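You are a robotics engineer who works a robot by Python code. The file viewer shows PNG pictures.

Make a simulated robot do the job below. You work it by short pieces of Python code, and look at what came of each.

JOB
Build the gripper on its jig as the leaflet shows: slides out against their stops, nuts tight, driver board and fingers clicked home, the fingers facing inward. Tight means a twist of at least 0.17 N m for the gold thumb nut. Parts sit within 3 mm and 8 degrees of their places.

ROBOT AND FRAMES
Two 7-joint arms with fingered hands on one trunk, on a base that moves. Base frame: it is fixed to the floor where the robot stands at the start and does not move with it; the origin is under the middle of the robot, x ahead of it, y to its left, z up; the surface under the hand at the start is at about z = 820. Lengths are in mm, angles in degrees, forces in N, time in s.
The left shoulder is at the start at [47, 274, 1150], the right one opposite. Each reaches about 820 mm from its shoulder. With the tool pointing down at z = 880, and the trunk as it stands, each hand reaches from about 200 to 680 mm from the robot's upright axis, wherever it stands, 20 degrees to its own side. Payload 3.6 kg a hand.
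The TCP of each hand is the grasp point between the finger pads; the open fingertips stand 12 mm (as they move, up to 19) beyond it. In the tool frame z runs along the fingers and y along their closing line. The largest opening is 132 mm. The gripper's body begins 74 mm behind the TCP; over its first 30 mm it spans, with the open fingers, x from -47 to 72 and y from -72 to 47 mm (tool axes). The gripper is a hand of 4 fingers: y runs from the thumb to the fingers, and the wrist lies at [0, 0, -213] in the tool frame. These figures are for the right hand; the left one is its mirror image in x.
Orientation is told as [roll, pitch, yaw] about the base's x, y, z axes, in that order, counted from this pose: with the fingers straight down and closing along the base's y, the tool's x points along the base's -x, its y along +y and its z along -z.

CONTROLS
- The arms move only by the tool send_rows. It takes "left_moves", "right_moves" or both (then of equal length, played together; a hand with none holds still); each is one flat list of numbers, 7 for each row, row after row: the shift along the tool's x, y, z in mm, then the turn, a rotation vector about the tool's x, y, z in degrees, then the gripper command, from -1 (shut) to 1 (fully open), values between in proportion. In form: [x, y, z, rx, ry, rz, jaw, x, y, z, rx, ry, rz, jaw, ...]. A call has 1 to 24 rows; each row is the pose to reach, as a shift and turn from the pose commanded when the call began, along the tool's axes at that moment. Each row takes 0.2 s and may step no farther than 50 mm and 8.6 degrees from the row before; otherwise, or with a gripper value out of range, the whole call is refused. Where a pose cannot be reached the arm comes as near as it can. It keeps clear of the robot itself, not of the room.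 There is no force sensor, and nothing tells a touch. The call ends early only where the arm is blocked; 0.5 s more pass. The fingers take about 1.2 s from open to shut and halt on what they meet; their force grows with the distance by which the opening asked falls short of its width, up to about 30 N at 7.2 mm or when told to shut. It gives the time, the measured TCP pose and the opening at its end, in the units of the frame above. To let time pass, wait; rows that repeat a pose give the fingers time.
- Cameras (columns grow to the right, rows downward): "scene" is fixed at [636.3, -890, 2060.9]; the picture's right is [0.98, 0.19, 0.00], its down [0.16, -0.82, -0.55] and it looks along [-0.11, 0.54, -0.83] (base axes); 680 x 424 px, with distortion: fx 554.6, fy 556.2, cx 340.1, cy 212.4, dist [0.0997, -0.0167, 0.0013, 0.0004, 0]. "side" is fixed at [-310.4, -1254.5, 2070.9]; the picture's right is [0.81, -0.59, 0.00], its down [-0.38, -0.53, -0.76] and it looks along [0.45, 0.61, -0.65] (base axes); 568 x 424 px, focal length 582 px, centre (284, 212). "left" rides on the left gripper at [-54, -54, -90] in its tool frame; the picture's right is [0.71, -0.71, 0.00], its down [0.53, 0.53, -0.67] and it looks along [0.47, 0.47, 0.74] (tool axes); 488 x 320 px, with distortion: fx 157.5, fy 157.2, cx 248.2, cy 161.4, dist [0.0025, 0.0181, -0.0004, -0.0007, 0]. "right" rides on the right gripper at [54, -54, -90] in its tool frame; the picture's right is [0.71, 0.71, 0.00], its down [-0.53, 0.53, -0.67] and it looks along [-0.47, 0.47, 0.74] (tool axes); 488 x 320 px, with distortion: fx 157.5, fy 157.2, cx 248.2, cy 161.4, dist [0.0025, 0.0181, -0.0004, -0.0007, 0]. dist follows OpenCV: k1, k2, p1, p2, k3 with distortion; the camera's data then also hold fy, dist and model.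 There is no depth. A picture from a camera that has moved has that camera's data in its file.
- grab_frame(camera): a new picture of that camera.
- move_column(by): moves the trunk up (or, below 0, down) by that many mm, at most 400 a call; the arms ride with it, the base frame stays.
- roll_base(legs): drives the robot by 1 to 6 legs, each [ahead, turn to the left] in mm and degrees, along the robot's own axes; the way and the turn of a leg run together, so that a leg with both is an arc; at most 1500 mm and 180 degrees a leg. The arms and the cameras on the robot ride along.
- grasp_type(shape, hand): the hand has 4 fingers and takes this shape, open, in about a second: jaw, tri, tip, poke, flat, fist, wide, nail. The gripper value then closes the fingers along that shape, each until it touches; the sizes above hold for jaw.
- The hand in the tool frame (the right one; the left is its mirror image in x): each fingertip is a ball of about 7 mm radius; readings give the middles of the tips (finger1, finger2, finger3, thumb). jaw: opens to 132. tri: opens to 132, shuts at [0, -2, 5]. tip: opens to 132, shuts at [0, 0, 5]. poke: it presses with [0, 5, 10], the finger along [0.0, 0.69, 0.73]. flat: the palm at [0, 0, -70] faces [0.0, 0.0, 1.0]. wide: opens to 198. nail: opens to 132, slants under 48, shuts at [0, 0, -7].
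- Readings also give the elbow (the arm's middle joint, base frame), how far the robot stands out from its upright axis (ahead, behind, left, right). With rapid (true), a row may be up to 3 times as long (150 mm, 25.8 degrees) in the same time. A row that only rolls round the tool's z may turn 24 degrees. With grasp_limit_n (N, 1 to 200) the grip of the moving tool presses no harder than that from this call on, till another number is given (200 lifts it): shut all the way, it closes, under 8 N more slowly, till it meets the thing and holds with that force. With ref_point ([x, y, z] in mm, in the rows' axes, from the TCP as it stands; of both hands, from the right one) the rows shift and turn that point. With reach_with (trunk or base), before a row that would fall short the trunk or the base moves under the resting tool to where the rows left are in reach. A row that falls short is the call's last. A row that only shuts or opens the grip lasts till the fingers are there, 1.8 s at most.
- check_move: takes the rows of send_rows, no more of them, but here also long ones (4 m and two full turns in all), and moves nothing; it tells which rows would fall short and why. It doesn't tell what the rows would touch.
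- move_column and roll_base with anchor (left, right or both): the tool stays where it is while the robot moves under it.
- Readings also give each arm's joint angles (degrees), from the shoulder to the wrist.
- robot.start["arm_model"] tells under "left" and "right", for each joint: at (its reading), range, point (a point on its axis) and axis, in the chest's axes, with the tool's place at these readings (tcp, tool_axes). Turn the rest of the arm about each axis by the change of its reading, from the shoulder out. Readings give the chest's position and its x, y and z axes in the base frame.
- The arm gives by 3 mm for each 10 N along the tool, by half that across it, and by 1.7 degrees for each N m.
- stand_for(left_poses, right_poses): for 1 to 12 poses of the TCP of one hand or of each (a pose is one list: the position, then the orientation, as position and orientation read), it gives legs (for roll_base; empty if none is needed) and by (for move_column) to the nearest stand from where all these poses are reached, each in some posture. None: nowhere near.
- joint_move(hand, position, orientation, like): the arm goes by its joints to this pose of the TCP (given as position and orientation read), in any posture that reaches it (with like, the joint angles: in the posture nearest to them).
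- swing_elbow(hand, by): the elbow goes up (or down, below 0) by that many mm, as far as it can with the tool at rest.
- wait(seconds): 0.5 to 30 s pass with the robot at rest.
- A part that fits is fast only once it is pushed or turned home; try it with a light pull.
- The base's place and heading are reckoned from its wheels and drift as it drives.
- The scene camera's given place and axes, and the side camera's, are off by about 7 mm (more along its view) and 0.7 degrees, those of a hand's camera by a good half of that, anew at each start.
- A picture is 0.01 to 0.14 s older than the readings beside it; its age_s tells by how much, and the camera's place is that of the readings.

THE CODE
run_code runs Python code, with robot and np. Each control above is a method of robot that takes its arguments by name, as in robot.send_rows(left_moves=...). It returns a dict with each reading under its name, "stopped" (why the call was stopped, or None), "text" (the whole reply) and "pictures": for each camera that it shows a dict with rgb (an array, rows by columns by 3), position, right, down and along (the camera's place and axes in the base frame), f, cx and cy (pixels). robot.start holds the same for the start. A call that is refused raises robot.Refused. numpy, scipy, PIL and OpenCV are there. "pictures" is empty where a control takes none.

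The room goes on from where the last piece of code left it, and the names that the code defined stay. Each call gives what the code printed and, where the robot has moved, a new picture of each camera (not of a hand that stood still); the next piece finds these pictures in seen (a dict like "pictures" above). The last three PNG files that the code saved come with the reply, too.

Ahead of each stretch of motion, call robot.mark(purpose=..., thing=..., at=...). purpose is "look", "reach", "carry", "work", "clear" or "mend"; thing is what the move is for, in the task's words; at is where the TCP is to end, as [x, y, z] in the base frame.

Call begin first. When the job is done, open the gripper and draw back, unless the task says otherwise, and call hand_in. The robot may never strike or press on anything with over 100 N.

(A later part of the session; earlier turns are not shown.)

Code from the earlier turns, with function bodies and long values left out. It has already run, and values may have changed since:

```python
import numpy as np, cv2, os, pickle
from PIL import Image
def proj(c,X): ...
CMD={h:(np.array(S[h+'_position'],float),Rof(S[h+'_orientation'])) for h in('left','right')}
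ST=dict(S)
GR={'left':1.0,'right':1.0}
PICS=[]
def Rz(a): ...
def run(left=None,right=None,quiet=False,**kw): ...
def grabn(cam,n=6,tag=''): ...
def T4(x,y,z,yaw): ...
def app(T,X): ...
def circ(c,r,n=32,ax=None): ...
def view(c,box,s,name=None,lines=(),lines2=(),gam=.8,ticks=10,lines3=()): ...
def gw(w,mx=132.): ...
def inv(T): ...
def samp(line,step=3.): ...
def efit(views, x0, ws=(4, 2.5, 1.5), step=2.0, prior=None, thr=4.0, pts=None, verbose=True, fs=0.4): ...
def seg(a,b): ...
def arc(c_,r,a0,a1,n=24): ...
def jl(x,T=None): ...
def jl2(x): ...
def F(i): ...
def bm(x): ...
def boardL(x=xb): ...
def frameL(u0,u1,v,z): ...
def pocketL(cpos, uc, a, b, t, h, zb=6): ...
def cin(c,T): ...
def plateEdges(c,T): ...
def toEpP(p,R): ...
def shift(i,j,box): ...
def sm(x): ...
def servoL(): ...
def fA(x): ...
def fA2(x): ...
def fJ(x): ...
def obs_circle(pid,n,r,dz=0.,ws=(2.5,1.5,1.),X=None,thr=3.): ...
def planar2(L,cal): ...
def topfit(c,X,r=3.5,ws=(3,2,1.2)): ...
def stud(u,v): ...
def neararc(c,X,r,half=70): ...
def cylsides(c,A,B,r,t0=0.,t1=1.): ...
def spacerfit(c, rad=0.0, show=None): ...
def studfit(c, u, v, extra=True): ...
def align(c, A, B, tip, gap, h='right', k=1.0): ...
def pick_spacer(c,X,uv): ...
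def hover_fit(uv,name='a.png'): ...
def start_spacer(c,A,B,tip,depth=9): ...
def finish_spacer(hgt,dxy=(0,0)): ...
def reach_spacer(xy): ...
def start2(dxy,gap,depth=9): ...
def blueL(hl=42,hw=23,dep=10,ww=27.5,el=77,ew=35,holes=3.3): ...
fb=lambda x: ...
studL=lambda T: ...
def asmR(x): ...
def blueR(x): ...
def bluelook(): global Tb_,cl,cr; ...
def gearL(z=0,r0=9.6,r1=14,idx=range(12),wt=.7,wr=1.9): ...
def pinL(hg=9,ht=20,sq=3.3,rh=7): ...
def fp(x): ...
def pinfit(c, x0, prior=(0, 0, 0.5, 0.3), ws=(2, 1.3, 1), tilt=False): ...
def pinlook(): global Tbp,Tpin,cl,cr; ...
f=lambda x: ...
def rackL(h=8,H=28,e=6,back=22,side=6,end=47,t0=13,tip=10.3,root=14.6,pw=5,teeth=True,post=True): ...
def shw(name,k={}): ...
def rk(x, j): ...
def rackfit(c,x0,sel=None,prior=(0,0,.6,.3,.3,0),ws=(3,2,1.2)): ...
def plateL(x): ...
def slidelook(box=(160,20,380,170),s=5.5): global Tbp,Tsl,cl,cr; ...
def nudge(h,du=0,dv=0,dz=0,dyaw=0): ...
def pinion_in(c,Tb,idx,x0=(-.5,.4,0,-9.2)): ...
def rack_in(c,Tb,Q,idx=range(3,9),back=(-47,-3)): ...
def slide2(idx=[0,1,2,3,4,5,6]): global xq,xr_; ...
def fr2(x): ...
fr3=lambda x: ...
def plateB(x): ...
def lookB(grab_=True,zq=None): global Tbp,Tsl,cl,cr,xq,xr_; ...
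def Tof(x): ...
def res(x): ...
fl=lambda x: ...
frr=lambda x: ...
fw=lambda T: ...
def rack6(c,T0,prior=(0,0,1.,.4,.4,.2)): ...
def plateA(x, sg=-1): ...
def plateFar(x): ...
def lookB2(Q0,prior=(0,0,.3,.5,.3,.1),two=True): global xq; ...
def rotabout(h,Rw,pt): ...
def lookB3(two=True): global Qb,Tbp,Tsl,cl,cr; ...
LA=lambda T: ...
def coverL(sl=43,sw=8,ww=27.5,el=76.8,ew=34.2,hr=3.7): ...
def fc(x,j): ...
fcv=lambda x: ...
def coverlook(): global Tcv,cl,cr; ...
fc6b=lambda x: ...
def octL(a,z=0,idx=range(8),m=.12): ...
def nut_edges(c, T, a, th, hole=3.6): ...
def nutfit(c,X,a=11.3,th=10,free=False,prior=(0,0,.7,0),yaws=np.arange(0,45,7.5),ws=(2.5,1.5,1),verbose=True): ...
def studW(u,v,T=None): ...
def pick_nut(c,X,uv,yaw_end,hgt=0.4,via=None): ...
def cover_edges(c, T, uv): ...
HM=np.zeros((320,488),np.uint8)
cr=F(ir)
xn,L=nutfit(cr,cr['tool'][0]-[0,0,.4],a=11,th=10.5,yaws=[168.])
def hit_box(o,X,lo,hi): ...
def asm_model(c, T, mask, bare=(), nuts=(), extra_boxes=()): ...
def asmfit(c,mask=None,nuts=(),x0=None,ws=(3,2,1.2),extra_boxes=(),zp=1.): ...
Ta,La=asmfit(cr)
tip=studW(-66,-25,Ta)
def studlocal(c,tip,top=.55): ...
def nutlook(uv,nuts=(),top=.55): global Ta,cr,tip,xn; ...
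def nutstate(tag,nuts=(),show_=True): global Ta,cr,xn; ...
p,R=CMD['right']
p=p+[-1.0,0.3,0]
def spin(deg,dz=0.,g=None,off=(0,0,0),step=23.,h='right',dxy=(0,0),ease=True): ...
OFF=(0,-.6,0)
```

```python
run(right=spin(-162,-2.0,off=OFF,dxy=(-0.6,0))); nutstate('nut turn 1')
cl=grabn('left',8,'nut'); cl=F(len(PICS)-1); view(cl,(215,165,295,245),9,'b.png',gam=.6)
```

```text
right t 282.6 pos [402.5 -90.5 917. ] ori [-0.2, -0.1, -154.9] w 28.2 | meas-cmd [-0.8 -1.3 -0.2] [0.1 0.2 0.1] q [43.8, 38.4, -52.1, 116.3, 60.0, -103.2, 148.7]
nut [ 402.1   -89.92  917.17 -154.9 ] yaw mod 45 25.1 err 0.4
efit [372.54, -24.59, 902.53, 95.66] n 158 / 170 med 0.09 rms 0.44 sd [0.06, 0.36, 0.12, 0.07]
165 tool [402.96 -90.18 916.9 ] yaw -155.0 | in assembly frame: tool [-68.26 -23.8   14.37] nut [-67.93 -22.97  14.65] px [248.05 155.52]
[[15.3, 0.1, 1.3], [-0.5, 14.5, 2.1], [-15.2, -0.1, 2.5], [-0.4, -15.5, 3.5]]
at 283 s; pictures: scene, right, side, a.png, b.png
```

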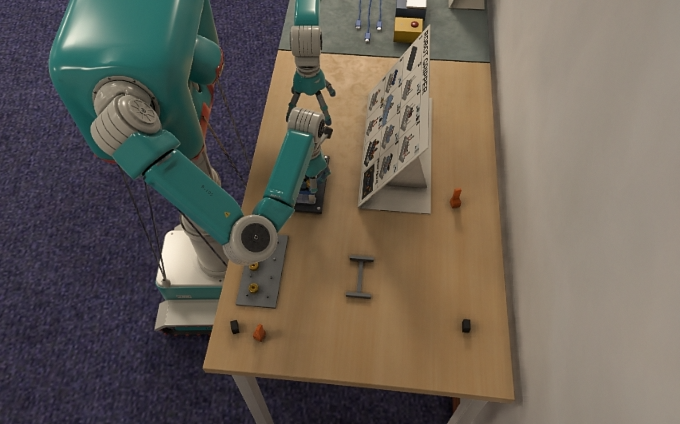

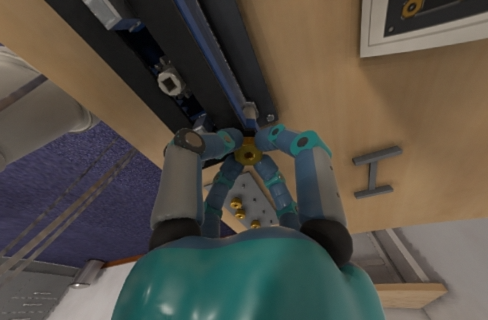

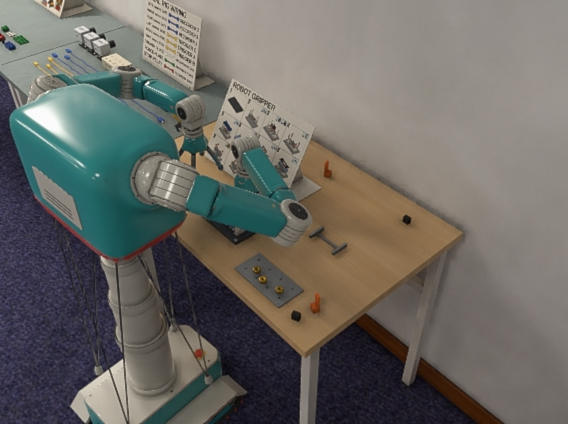

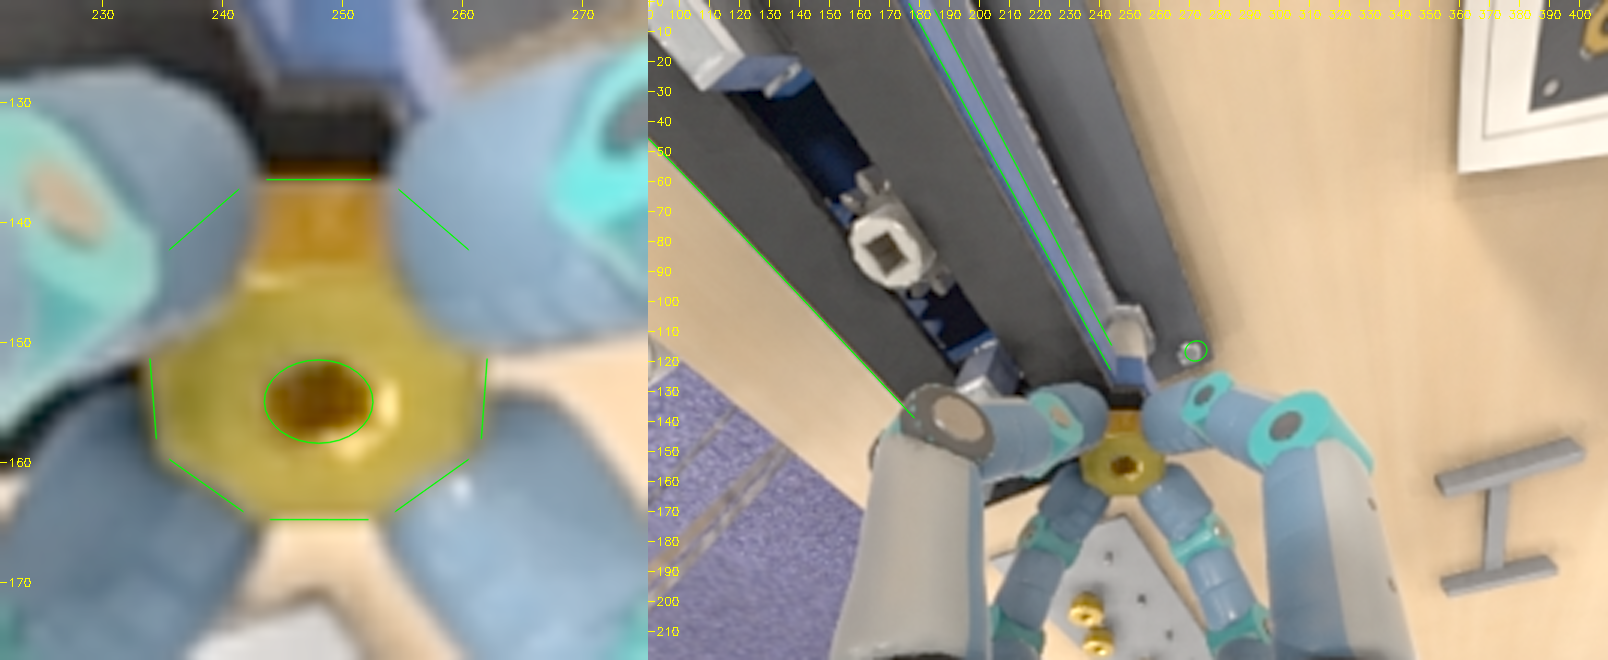

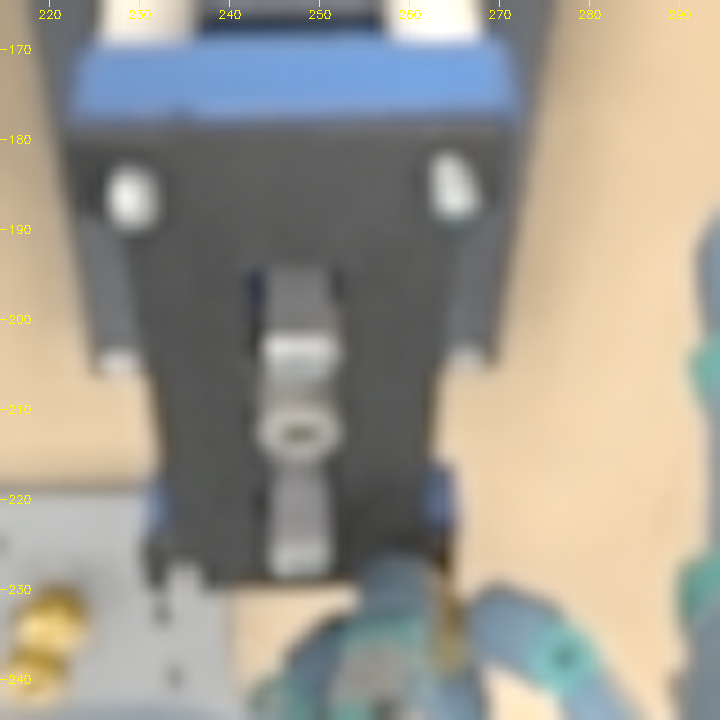

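```python
def rewind(deg,dz=0.,lift=0.,w=32,off=OFF):
    p,R=CMD['right']; run(right=[(p,R,gw(w))],quiet=True)
    rows=spin(deg,dz,off=off); n=len(rows)
    prof=np.minimum(1,np.minimum(np.arange(1,n+1),np.arange(n-1,-1,-1))/3.)
    run(right=[(a+[0,0,lift*k],b,g) for (a,b,g),k in zip(rows,prof)])
def nutfree(tag):
    global cr,xn,Ta
    cr=grabn('right',8,tag); ir=len(PICS)-1; cr=F(ir); yaw=np.degrees(np.arctan2(-cr['tool'][1][1,0],-cr['tool'][1][0,0]))
    Ta,La=asmfit(cr,mask=HMo)
    xn,L=nutfit(cr,cr['tool'][0]-[0,0,.2],a=11,th=10.5,prior=(0,0,.15,0))
    print(ir,'tool',cr['tool'][0].round(2),'yaw',round(yaw,1),'| in assembly frame: tool',app(inv(Ta),cr['tool'][0]).round(2),'nut',app(inv(Ta),xn[:3]).round(2))
    a=view(cr,(222,122,276,177),12,lines=L,gam=.6); b=view(cr,(90,0,410,220),3,lines=La,gam=.6)
    Image.fromarray(np.hstack([a,b])).save('a.png')
HMo=cv2.dilate(HM,np.ones((13,19),np.uint8))
rewind(315,dz=0.)
nutfree('nut free'); print(shift(159,166,(218,150,275,192)))
```

```text
right t 286.8 pos [402.7 -90.6 916.8] ori [0.2, 0.1, 160.1] w 31.9 | meas-cmd [-0.1 -1.4 -0.4] [-0.2 -0.   0.1] q [73.9, 49.0, -88.1, 117.1, 76.0, -73.4, -154.2]
efit [370.69, -26.88, 900.18, 95.43] n 322 / 370 med 0.15 rms 0.35 sd [0.05, 0.07, 0.08, 0.03]
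nut [401.87 -89.06 919.23  17.95] yaw mod 45 17.9 err 0.36
167 tool [402.47 -90.32 917.07] yaw 160.1 | in assembly frame: tool [-66.16 -25.65  16.89] nut [-64.85 -25.17  19.04]
(array([ 0.23, -0.16], dtype=float32), 0.991)
at 287 s; pictures: scene, right, side, a.png
```

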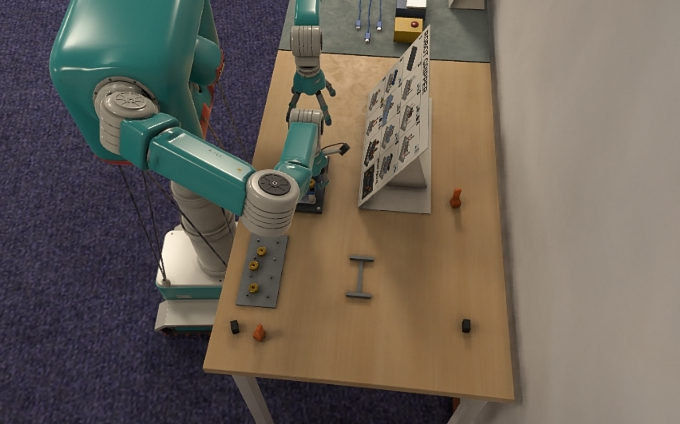

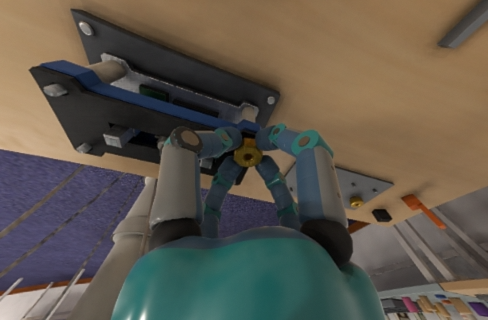

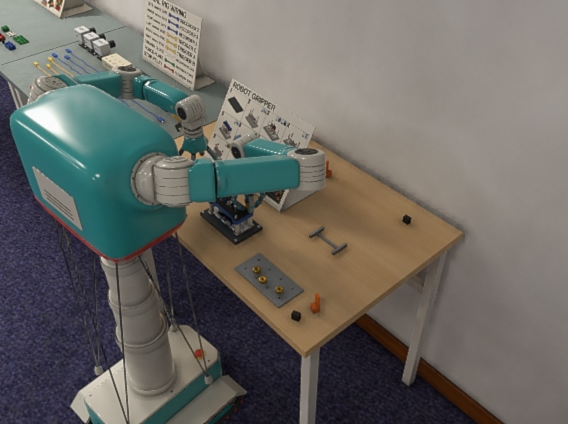

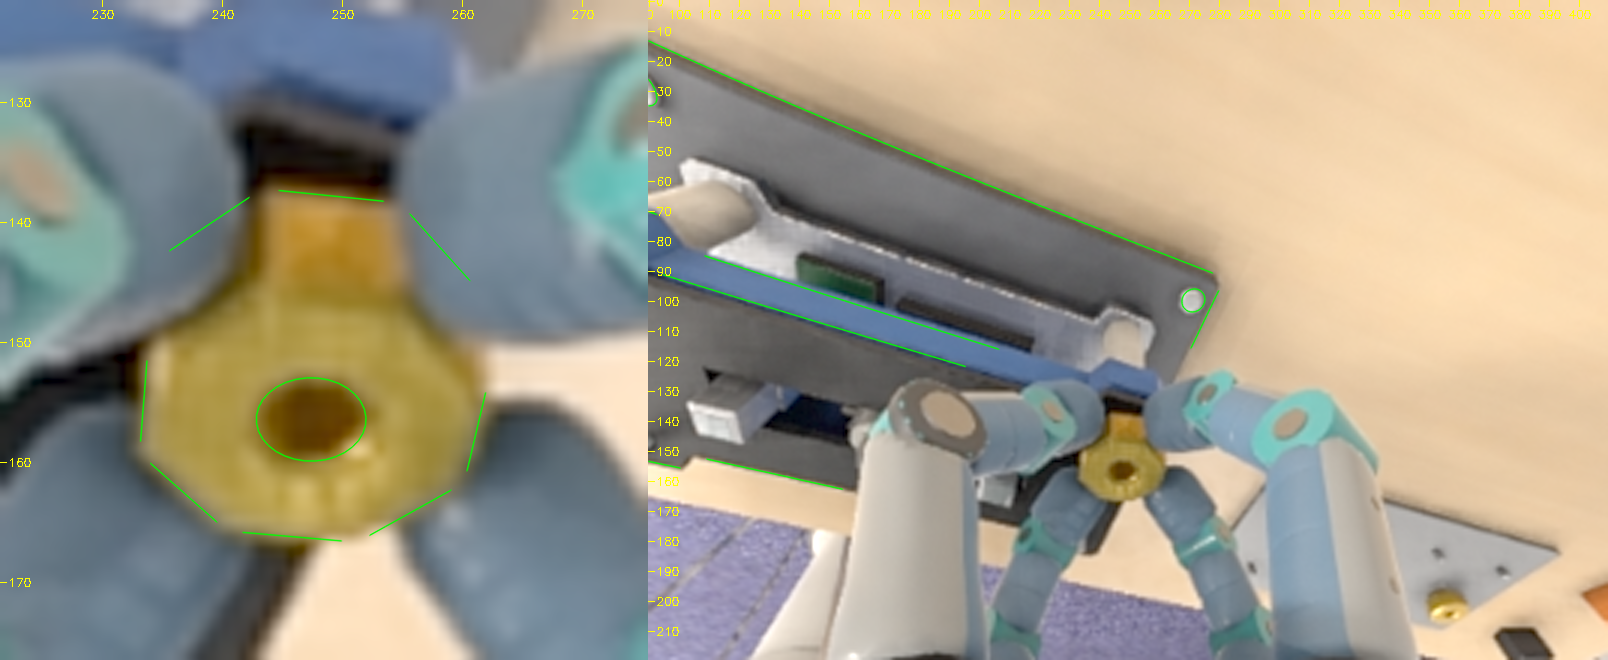

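```python
print(ST['right_fingertips'],ST['right_grip_width'],ST['right_shape']); print(ST['text'][:1500])
Image.fromarray(np.hstack([view(F(i),(205,110,295,190),6,gam=.6) for i in (160,163,167)])).save('a.png')
```

```text
[[15.3, 0.1, 2.2], [0.1, 16.1, 2.2], [-18.1, 0.1, 2.8], [-0.1, -18.0, 2.5]] 31.9 jaw
t: 286.8
left_position: [355.4, 136.0, 954.5]
left_orientation: [-0.5, -0.1, 140.3]
left_grip_width: 132.0
left_shape: jaw
left_fingertips: [[-73.4, -0.1, 5.8], [0.3, 71.8, 6.6], [73.3, -0.2, 5.2], [-0.7, -72.4, 5.7]]
left_joint angles: [67.5, 30.0, -69.8, 109.8, -107.5, 93.8, 129.3]
left_elbow: [271.2, 411.2, 1157.5]
right_position: [402.7, -90.6, 916.8]
right_orientation: [0.2, 0.1, 160.1]
right_grip_width: 31.9
right_shape: jaw
right_fingertips: [[15.3, 0.1, 2.2], [0.1, 16.1, 2.2], [-18.1, 0.1, 2.8], [-0.1, -18.0, 2.5]]
right_joint angles: [73.9, 49.0, -88.1, 117.1, 76.0, -73.4, -154.2]
right_elbow: [400.0, -362.9, 1222.1]
right joints allow a turn about the tool's z of: [340.0, -20.0]
trunk travel left (down, up): [-520.0, 156.0]
robot x, y, heading: [16.8, 3.5, 11.0]
stands out: [467.0, 260.0, 406.0, 503.0]
chest position: [16.9, 3.7, 1240.2]
chest axes: [[0.9815, 0.1914, -0.008], [-0.1914, 0.9815, 0.0], [0.0079, 0.0015, 1.0]]
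at 287 s; pictures: a.png
```

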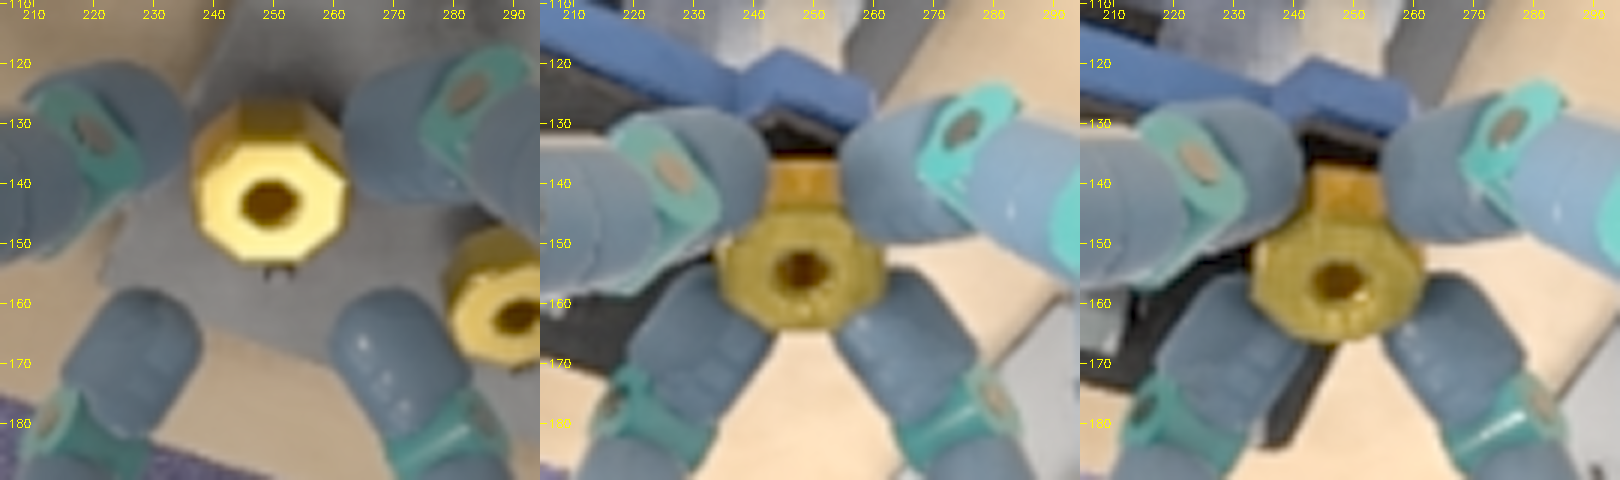

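```python
p,R=CMD['right']; robot.mark(purpose='mend',thing='gold thumb nut',at=[float(v) for v in p])
run(right=[(p,R,gw(44))]); print(ST['right_fingertips'])
HMo=np.zeros((320,488),np.uint8)
cv2.fillPoly(HMo,[np.array([(232,112),(205,110),(165,125),(152,150),(135,235),(108,290),(105,320),(390,320),(385,280),(362,230),(348,160),(330,125),(292,108),(265,112),(262,135),(235,135)])],1)
nutfree('nut free')
```

```text
right t 287.5 pos [402.7 -90.6 917. ] ori [0.2, 0.1, 160.0] w 43.9 | meas-cmd [-0.1 -1.4 -0.2] [-0.2 -0.  -0. ] q [73.9, 49.0, -88.1, 117.2, 76.0, -73.4, -154.1]
[[27.2, -0.2, 4.7], [0.4, 28.1, 4.7], [-28.1, -0.4, 4.9], [0.4, -28.0, 5.0]]
efit [370.73, -26.93, 900.2, 95.42] n 317 / 374 med 0.17 rms 0.39 sd [0.05, 0.08, 0.09, 0.03]
nut [402.18 -88.9  919.74  16.74] yaw mod 45 16.7 err 0.11
168 tool [402.45 -90.36 917.27] yaw 160.0 | in assembly frame: tool [-66.13 -25.59  17.06] nut [-64.66 -25.46  19.53]
at 288 s; pictures: scene, right, side, a.png
```

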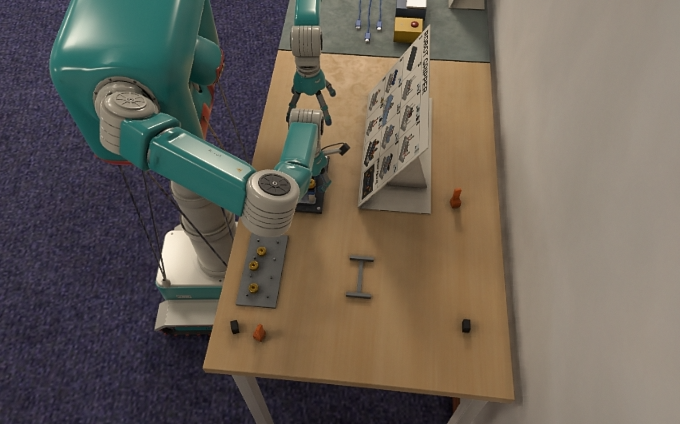

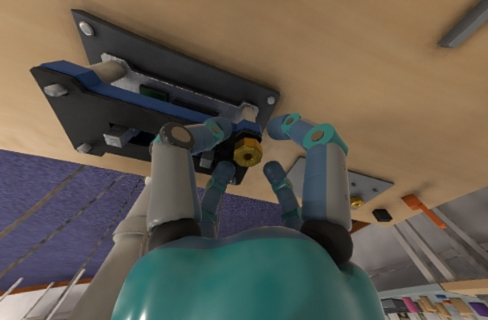

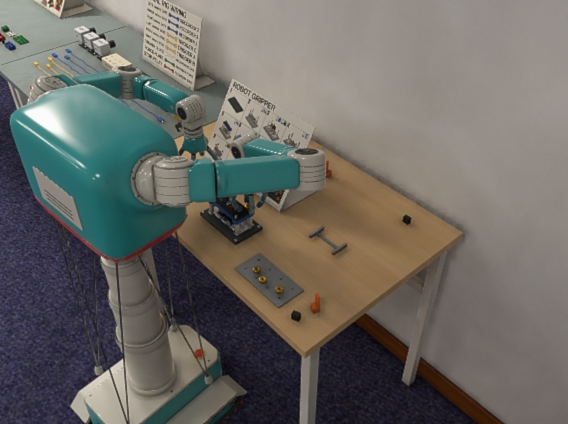

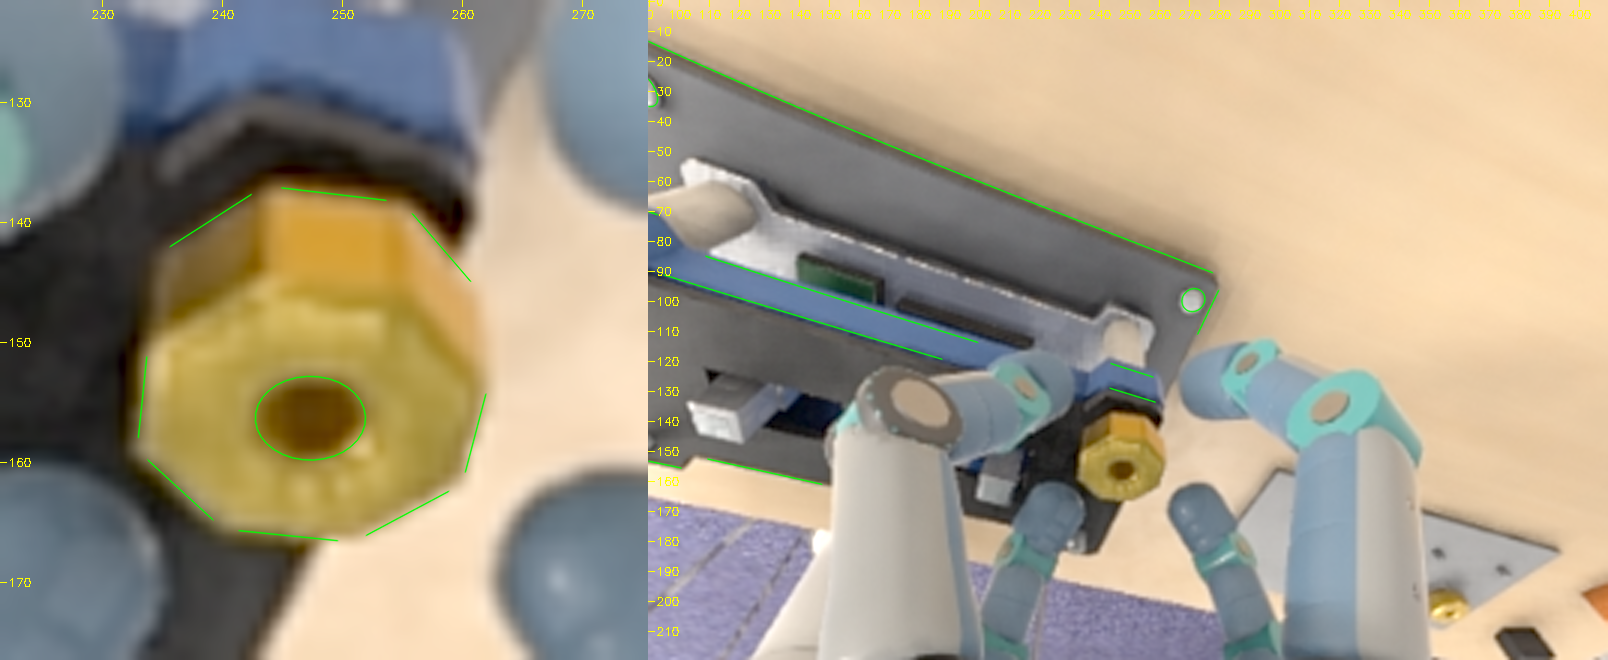

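```python
def take_nut(X,yaw,lim=15,w=36,dz=-0.2):
    p0,R0_=CMD['right']; ty=np.degrees(np.arctan2(-cr['tool'][1][1,0],-cr['tool'][1][0,0])); d=(yaw-ty+22.5)%45-22.5
    p=p0+(np.array(X)+[0,0,dz]-cr['tool'][0]); R=Rz(d)@R0_; print('shift',(p-p0).round(2),'turn',round(d,1))
    n=max(int(np.ceil(abs(d)/8)),1); rows=[(p0+(p-p0)*(k+1)/n,Rz(d*(k+1)/n)@R0_,gw(w)) for k in range(n)]
    run(right=rows+[(p,R,-1),(p,R,-1),(p,R,-1)],grasp_limit_n=lim); print(ST['right_fingertips'])
    t=np.array(ST['right_fingertips']); return np.array([(t[0,0]+t[2,0])/2,(t[1,1]+t[3,1])/2,0])
robot.mark(purpose='work',thing='gold thumb nut',at=[402.,-89.,915.])
off=take_nut(xn[:3],xn[3]); print(off)
nutstate('nut regripped')
```

```text
shift [-0.28  1.46  2.27] turn -8.2
right t 290.0 pos [402.4 -88.6 920.8] ori [0.1, 0.1, 151.8] w 24.3 | meas-cmd [-0.2 -0.8  1.3] [-0.1 -0.   0. ] q [73.5, 49.0, -87.2, 117.5, 75.8, -74.2, -145.5]
[[14.5, -0.2, 1.9], [0.1, 17.8, 3.3], [-15.0, 0.4, 3.0], [-0.3, -12.9, 3.8]]
[-0.25  2.45  0.  ]
nut [399.83 -90.4  918.05 148.97] yaw mod 45 14.0 err 0.54
efit [370.36, -26.69, 899.77, 95.57] n 366 / 387 med 0.25 rms 0.46 sd [0.05, 0.08, 0.08, 0.04]
169 tool [401.91 -88.78 919.9 ] yaw 151.8 | in assembly frame: tool [-64.86 -25.38  20.13] nut [-66.27 -23.15  18.28] px [250.33 156.09]
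[[14.5, -0.2, 1.9], [0.1, 17.8, 3.3], [-15.0, 0.4, 3.0], [-0.3, -12.9, 3.8]]
at 290 s; pictures: scene, right, side, a.png
```

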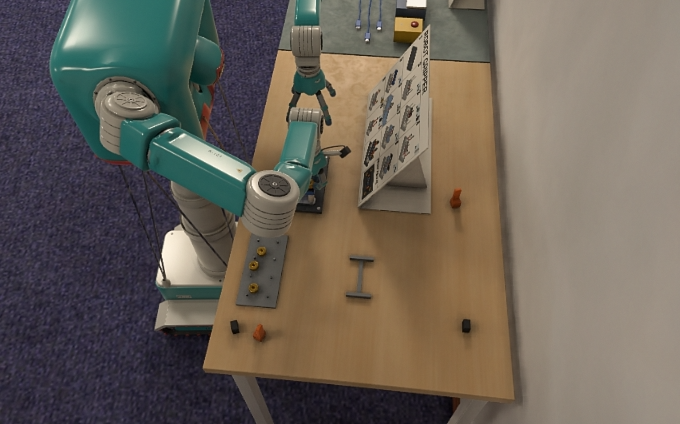

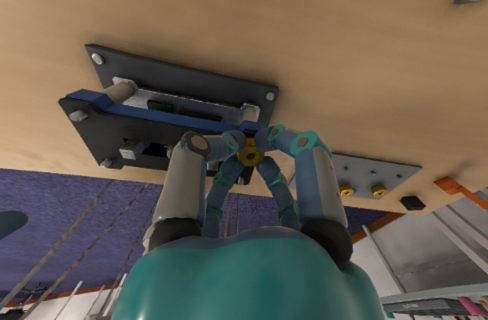

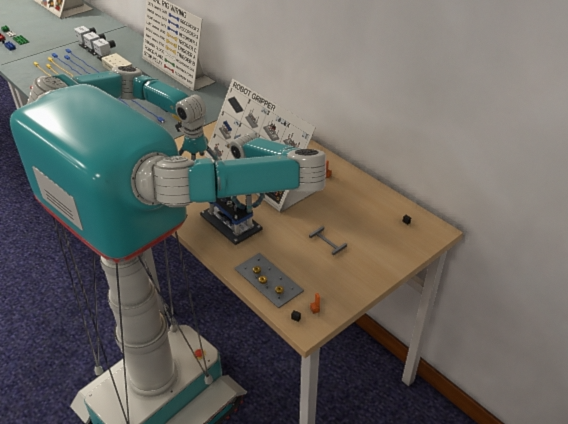

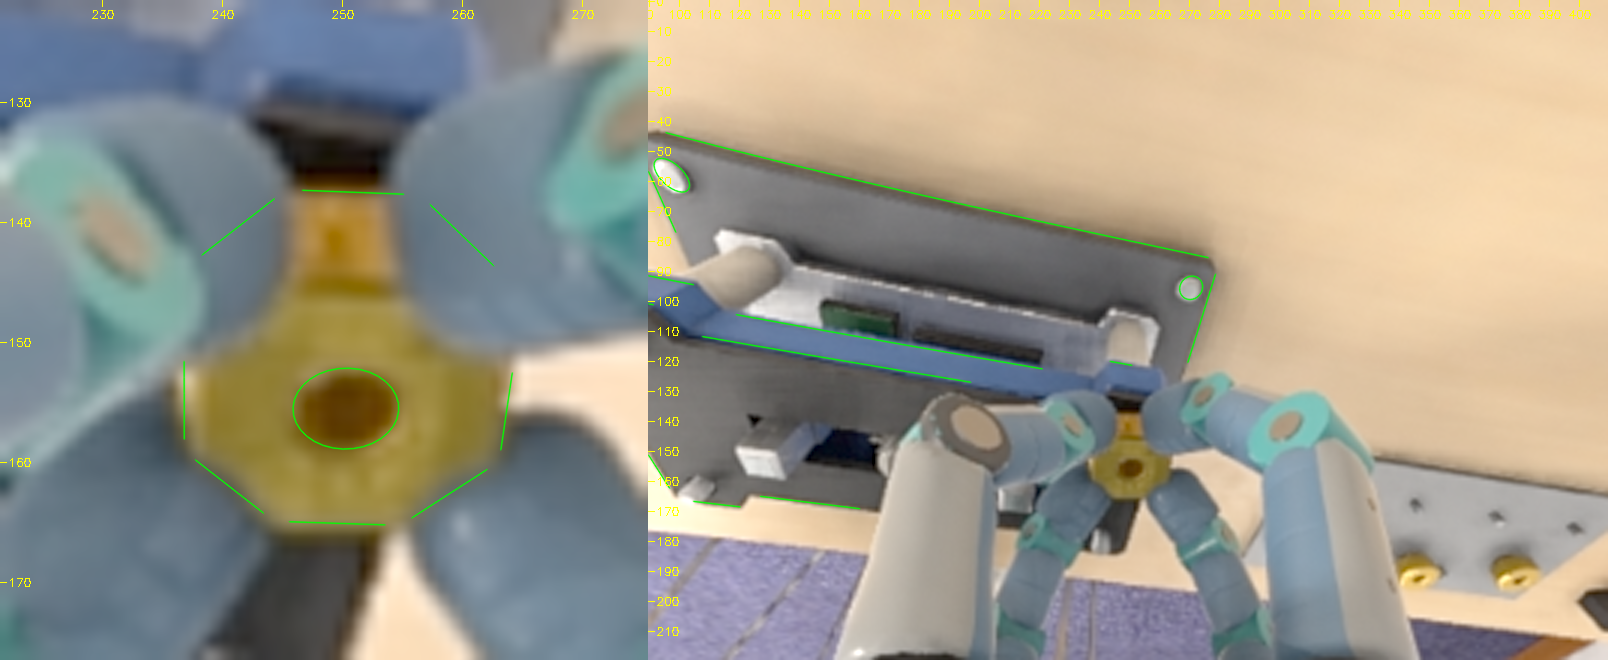

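```python
p,R=CMD['right']; p1=p+np.array([0.5,0.95,-0.5]); OFF=(0,2.1,0)
CMD0=CMD['right']; CMD['right']=(p1,R); rows=spin(-315,-2.8,off=OFF); CMD['right']=CMD0
run(right=[(p1,R,-1)]+rows); nutstate('nut turn 2')
```

```text
right t 293.7 pos [401.7 -85.9 919.1] ori [-0.1, 0.0, -163.4] w 24.3 | meas-cmd [0.2 0.8 2.9] [ 0.1  0.  -0.2] q [43.5, 37.5, -51.5, 116.4, 59.3, -104.0, 157.2]
nut [ 401.31  -89.46  917.75 -168.62] yaw mod 45 11.4 err 0.58
efit [372.31, -24.18, 903.5, 95.57] n 164 / 188 med 0.12 rms 0.48 sd [0.07, 0.25, 0.13, 0.07]
170 tool [401.31 -86.44 918.7 ] yaw -163.4 | in assembly frame: tool [-64.77 -22.82  15.2 ] nut [-67.78 -22.53  14.25] px [250.95 157.01]
[[14.5, -0.2, 1.9], [-0.2, 17.1, 2.6], [-14.9, 0.0, 2.6], [-0.6, -13.1, 2.6]]
at 294 s; pictures: scene, right, side, a.png
```

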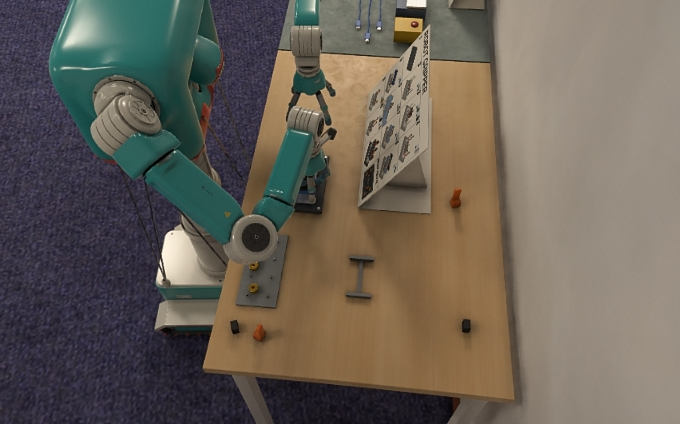

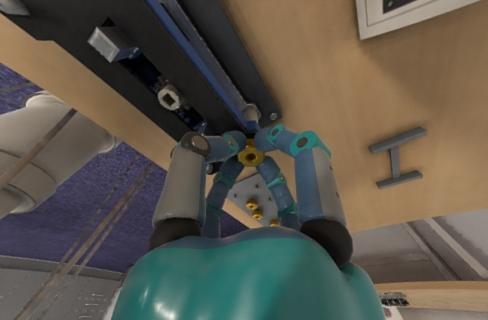

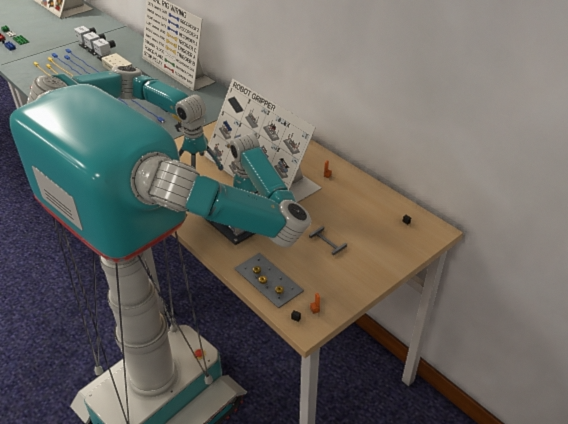

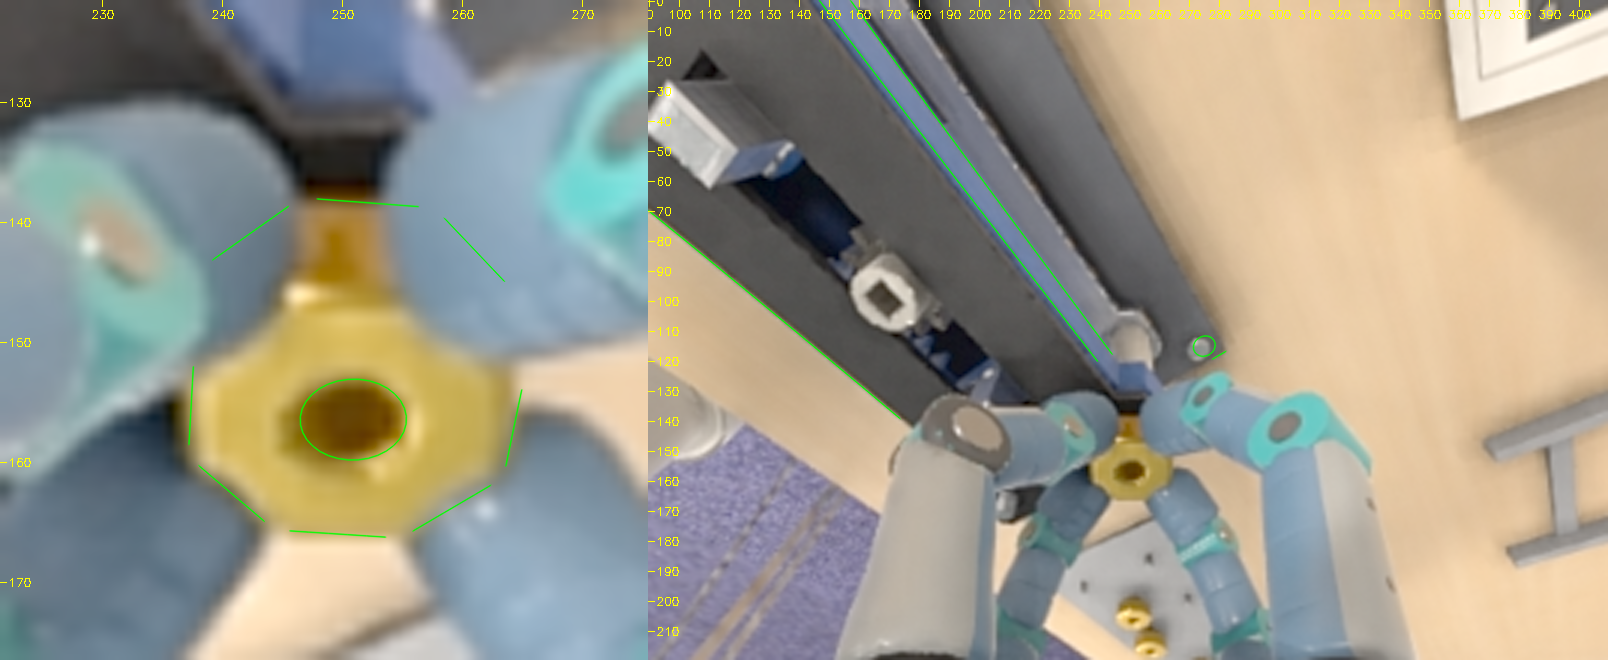

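```python
def rewind(deg,X,zlift,zend,w=44,unload=0.,off=(0,0,0)):
    # X: commanded axis position (x,y) to end at
    p,R=CMD['right']; rows=[]
    if unload: p=p+[0,0,unload]; rows.append((p,R,-1))
    run(right=rows+[(p,R,gw(w))],quiet=True)
    n=int(np.ceil(abs(deg)/23.))+1; wt=np.ones(n); wt[0]=wt[-1]=.5; s=np.cumsum(wt)/wt.sum(); rows=[]
    for k,a in enumerate(s):
        up=min(1,(k+1)/3.); dn=min(1,(n-1-k)/3.); z=p[2]+(zlift-p[2])*up if k<n/2 else zend+(zlift-zend)*dn
        rows.append((np.array([p[0]+(X[0]-p[0])*a,p[1]+(X[1]-p[1])*a,z]),Rz(deg*a)@R,gw(w)))
    run(right=rows)
rewind(315,(402.6,-88.2),924.,918.5,unload=2.3)
nutfree('nut free')
```

```text
right t 298.6 pos [402.9 -87.8 917.6] ori [0.1, 0.0, 152.0] w 43.9 | meas-cmd [ 0.3  0.4 -0.9] [-0.1  0.   0.2] q [72.3, 48.7, -86.6, 117.0, 75.0, -74.4, -146.0]
efit [370.03, -26.71, 899.6, 95.41] n 346 / 350 med 0.16 rms 0.32 sd [0.05, 0.08, 0.09, 0.03]
nut [400.95 -89.02 918.96  17.59] yaw mod 45 17.6 err 0.11
171 tool [401.62 -88.31 917.44] yaw 151.9 | in assembly frame: tool [-64.3  -25.64  17.84] nut [-64.95 -24.91  19.36]
at 299 s; pictures: scene, right, side, a.png
```

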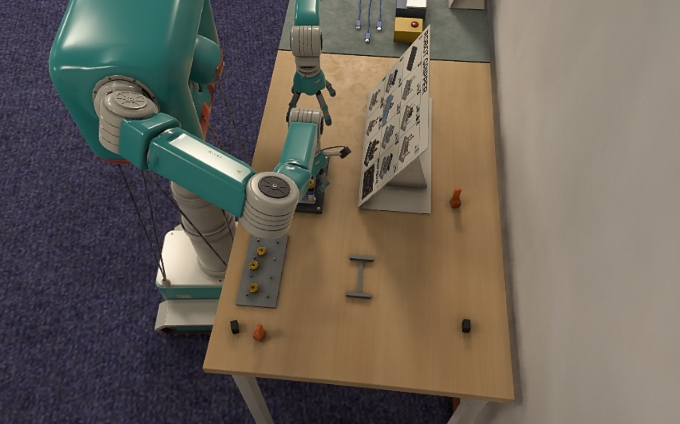

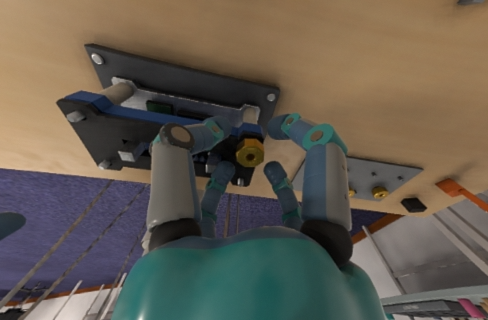

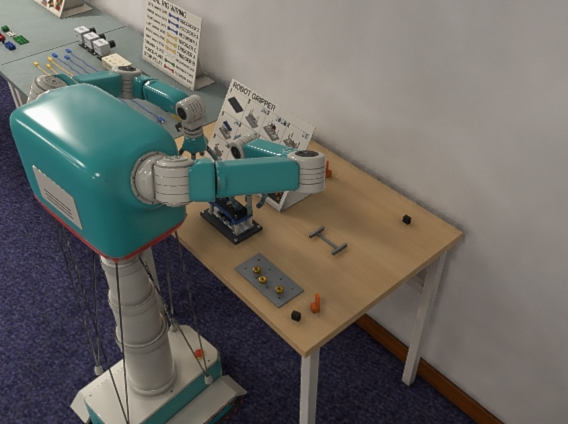

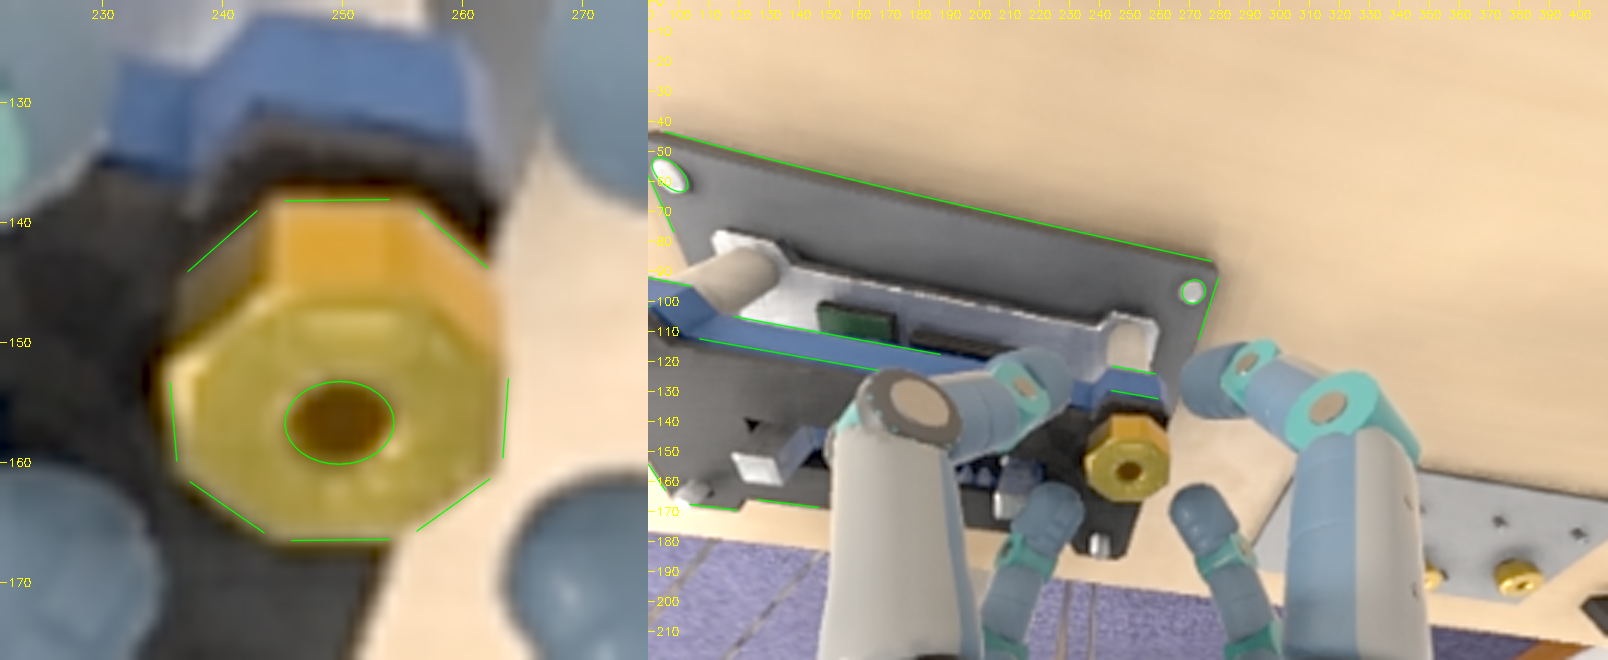

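```python
robot.mark(purpose='mend',thing='gold thumb nut',at=[402.,-89.,917.])
cF=cr; xF=xn.copy(); TaF=Ta; nutA=app(inv(Ta),xn[:3])
off=take_nut(xn[:3],xn[3],lim=8,w=34,dz=-1.5); print(off)
def nut_held(tag,h=None,nuts=()):
    # the nut's place from its bore and far edges, at the height it had when free
    global cr,Ta,xh
    cr=grabn('right',8,tag); ir=len(PICS)-1; cr=F(ir); tp,tR=cr['tool']; yaw=np.degrees(np.arctan2(-tR[1,0],-tR[0,0]))
    Ta,La=asmfit(cr,nuts=nuts); z=Ta[0][2]+h if h else tp[2]+HN
    def f(x):
        T=T4(x[0],x[1],z,yaw+x[2]); return [app(T,l) for l in [circ([0,0,-.6],3.6)]+octL(11,-.9,[1,3,7],m=.25)+octL(11,-10.5,[5],m=.3)]
    x=efit([(cr,f)],[tp[0],tp[1],0],ws=(3,2,1.2),step=.5,prior=np.array([0,0,.3]),verbose=False); xh=np.array([x[0],x[1],z])
    t=np.array(ST['right_fingertips']); o=tR.T@(xh-tp)
    print(ir,'tool',tp.round(2),'| nut in assembly frame',app(inv(Ta),xh).round(2),'in tool frame',o.round(2),'tips mid',round((t[0,0]+t[2,0])/2,2),round((t[1,1]+t[3,1])/2,2),'px',proj(cr,[xh])[0].round(2),'rel yaw',round(x[2],1))
    a=view(cr,(222,122,276,177),12,lines=f(x),gam=.6); b=view(cr,(90,0,410,220),3,lines=La,gam=.6)
    Image.fromarray(np.hstack([a,b])).save('a.png'); return o
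o=nut_held('nut regripped',nutA[2]); print('free was',nutA.round(2))
```

```text
shift [-0.67 -0.71  0.03] turn 0.7
right t 300.5 pos [401.4 -90.  917.3] ori [0.0, -0.1, 152.2] w 17.1 | meas-cmd [-0.5 -1.1 -1.2] [ 0.   0.1 -0.2] q [72.3, 48.9, -86.6, 117.4, 75.0, -74.4, -146.3]
[[15.0, -0.4, 4.3], [-0.1, 15.2, 6.0], [-16.0, 0.2, 5.0], [-0.2, -14.6, 6.3]]
[-0.5  0.3  0. ]
efit [370.92, -26.18, 899.28, 95.4] n 370 / 383 med 0.15 rms 0.32 sd [0.05, 0.07, 0.08, 0.03]
172 tool [401.41 -89.11 917.08] | nut in assembly frame [-64.89 -24.96  19.36] in tool frame [ 0.09 -0.81 -1.56] tips mid -0.5 0.3 px [248.55 155.89] rel yaw -0.3
free was [-64.95 -24.91  19.36]
at 301 s; pictures: scene, right, side, a.png
```

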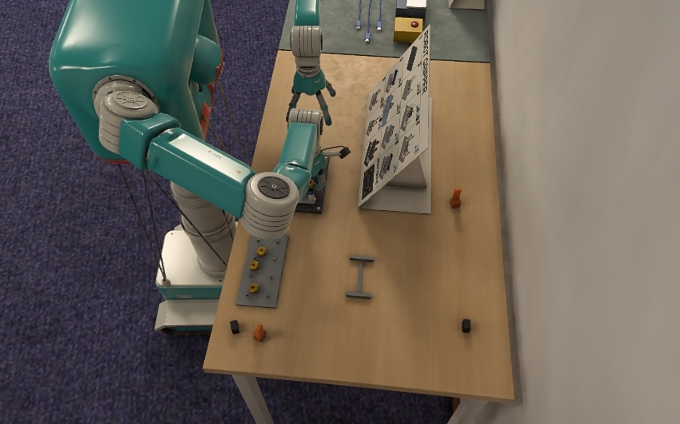

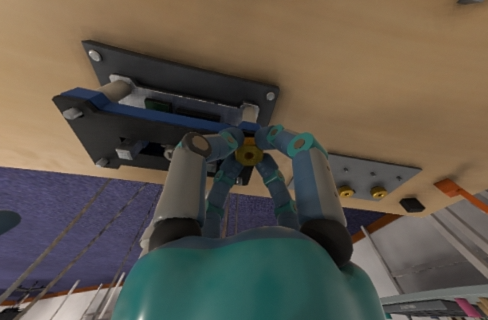

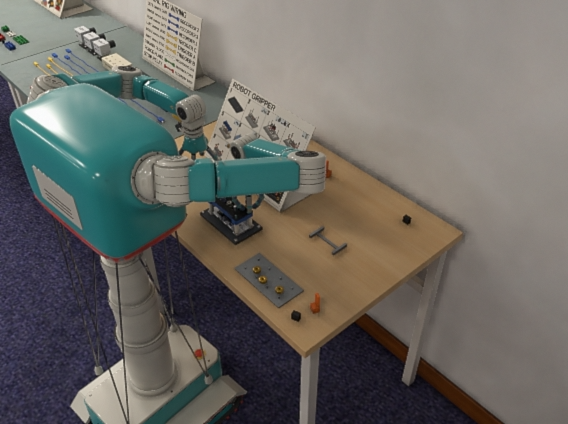

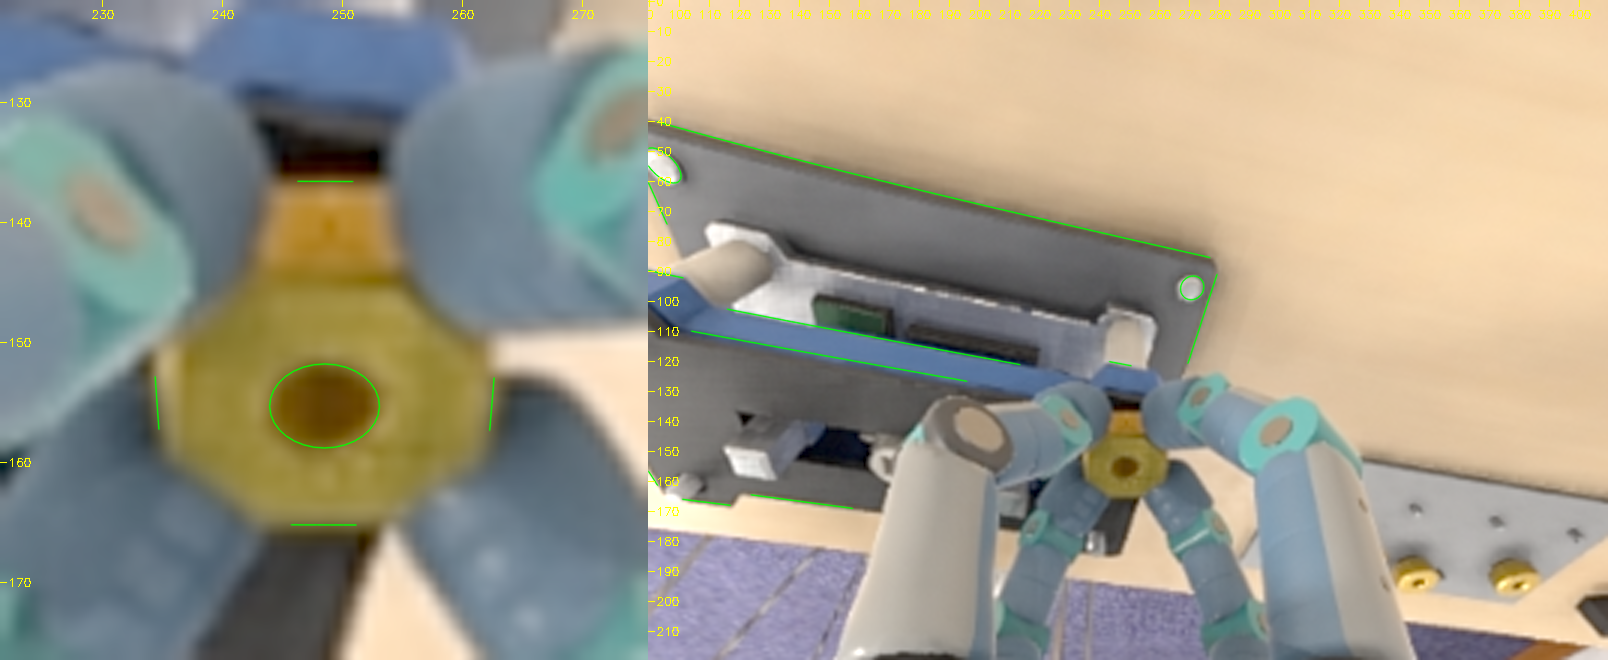

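```python
robot.mark(purpose='work',thing='gold thumb nut',at=[402.,-89.,914.])
OFF=(-.15,-.3,0); HN=1.5
p,R=CMD['right']; p1=p+[0.2,0.3,-1.3]
CMD0=CMD['right']; CMD['right']=(p1,R); rows=spin(-150,-1.0,off=OFF); CMD['right']=CMD0
run(right=[(p1,R,-1)]+rows); o=nut_held('nut turn 3a')
```

```text
right t 302.8 pos [400.8 -88.6 916.2] ori [-0.1, -0.2, 2.3] w 17.5 | meas-cmd [-1.2 -0.6 -0. ] [-0.1 -0.2 -0.1] q [60.0, 46.7, -72.1, 117.3, 69.5, -86.2, 0.1]
efit [368.91, -27.21, 900.17, 95.4] n 472 / 494 med 0.37 rms 0.5 sd [0.03, 0.07, 0.12, 0.03]
173 tool [400.15 -89.19 916.8 ] | nut in assembly frame [-65.09 -25.27  18.13] in tool frame [-0.03 -0.45 -1.5 ] tips mid -0.4 -0.05 px [248.76 156.17] rel yaw 0.5
at 303 s; pictures: scene, right, side, a.png
```

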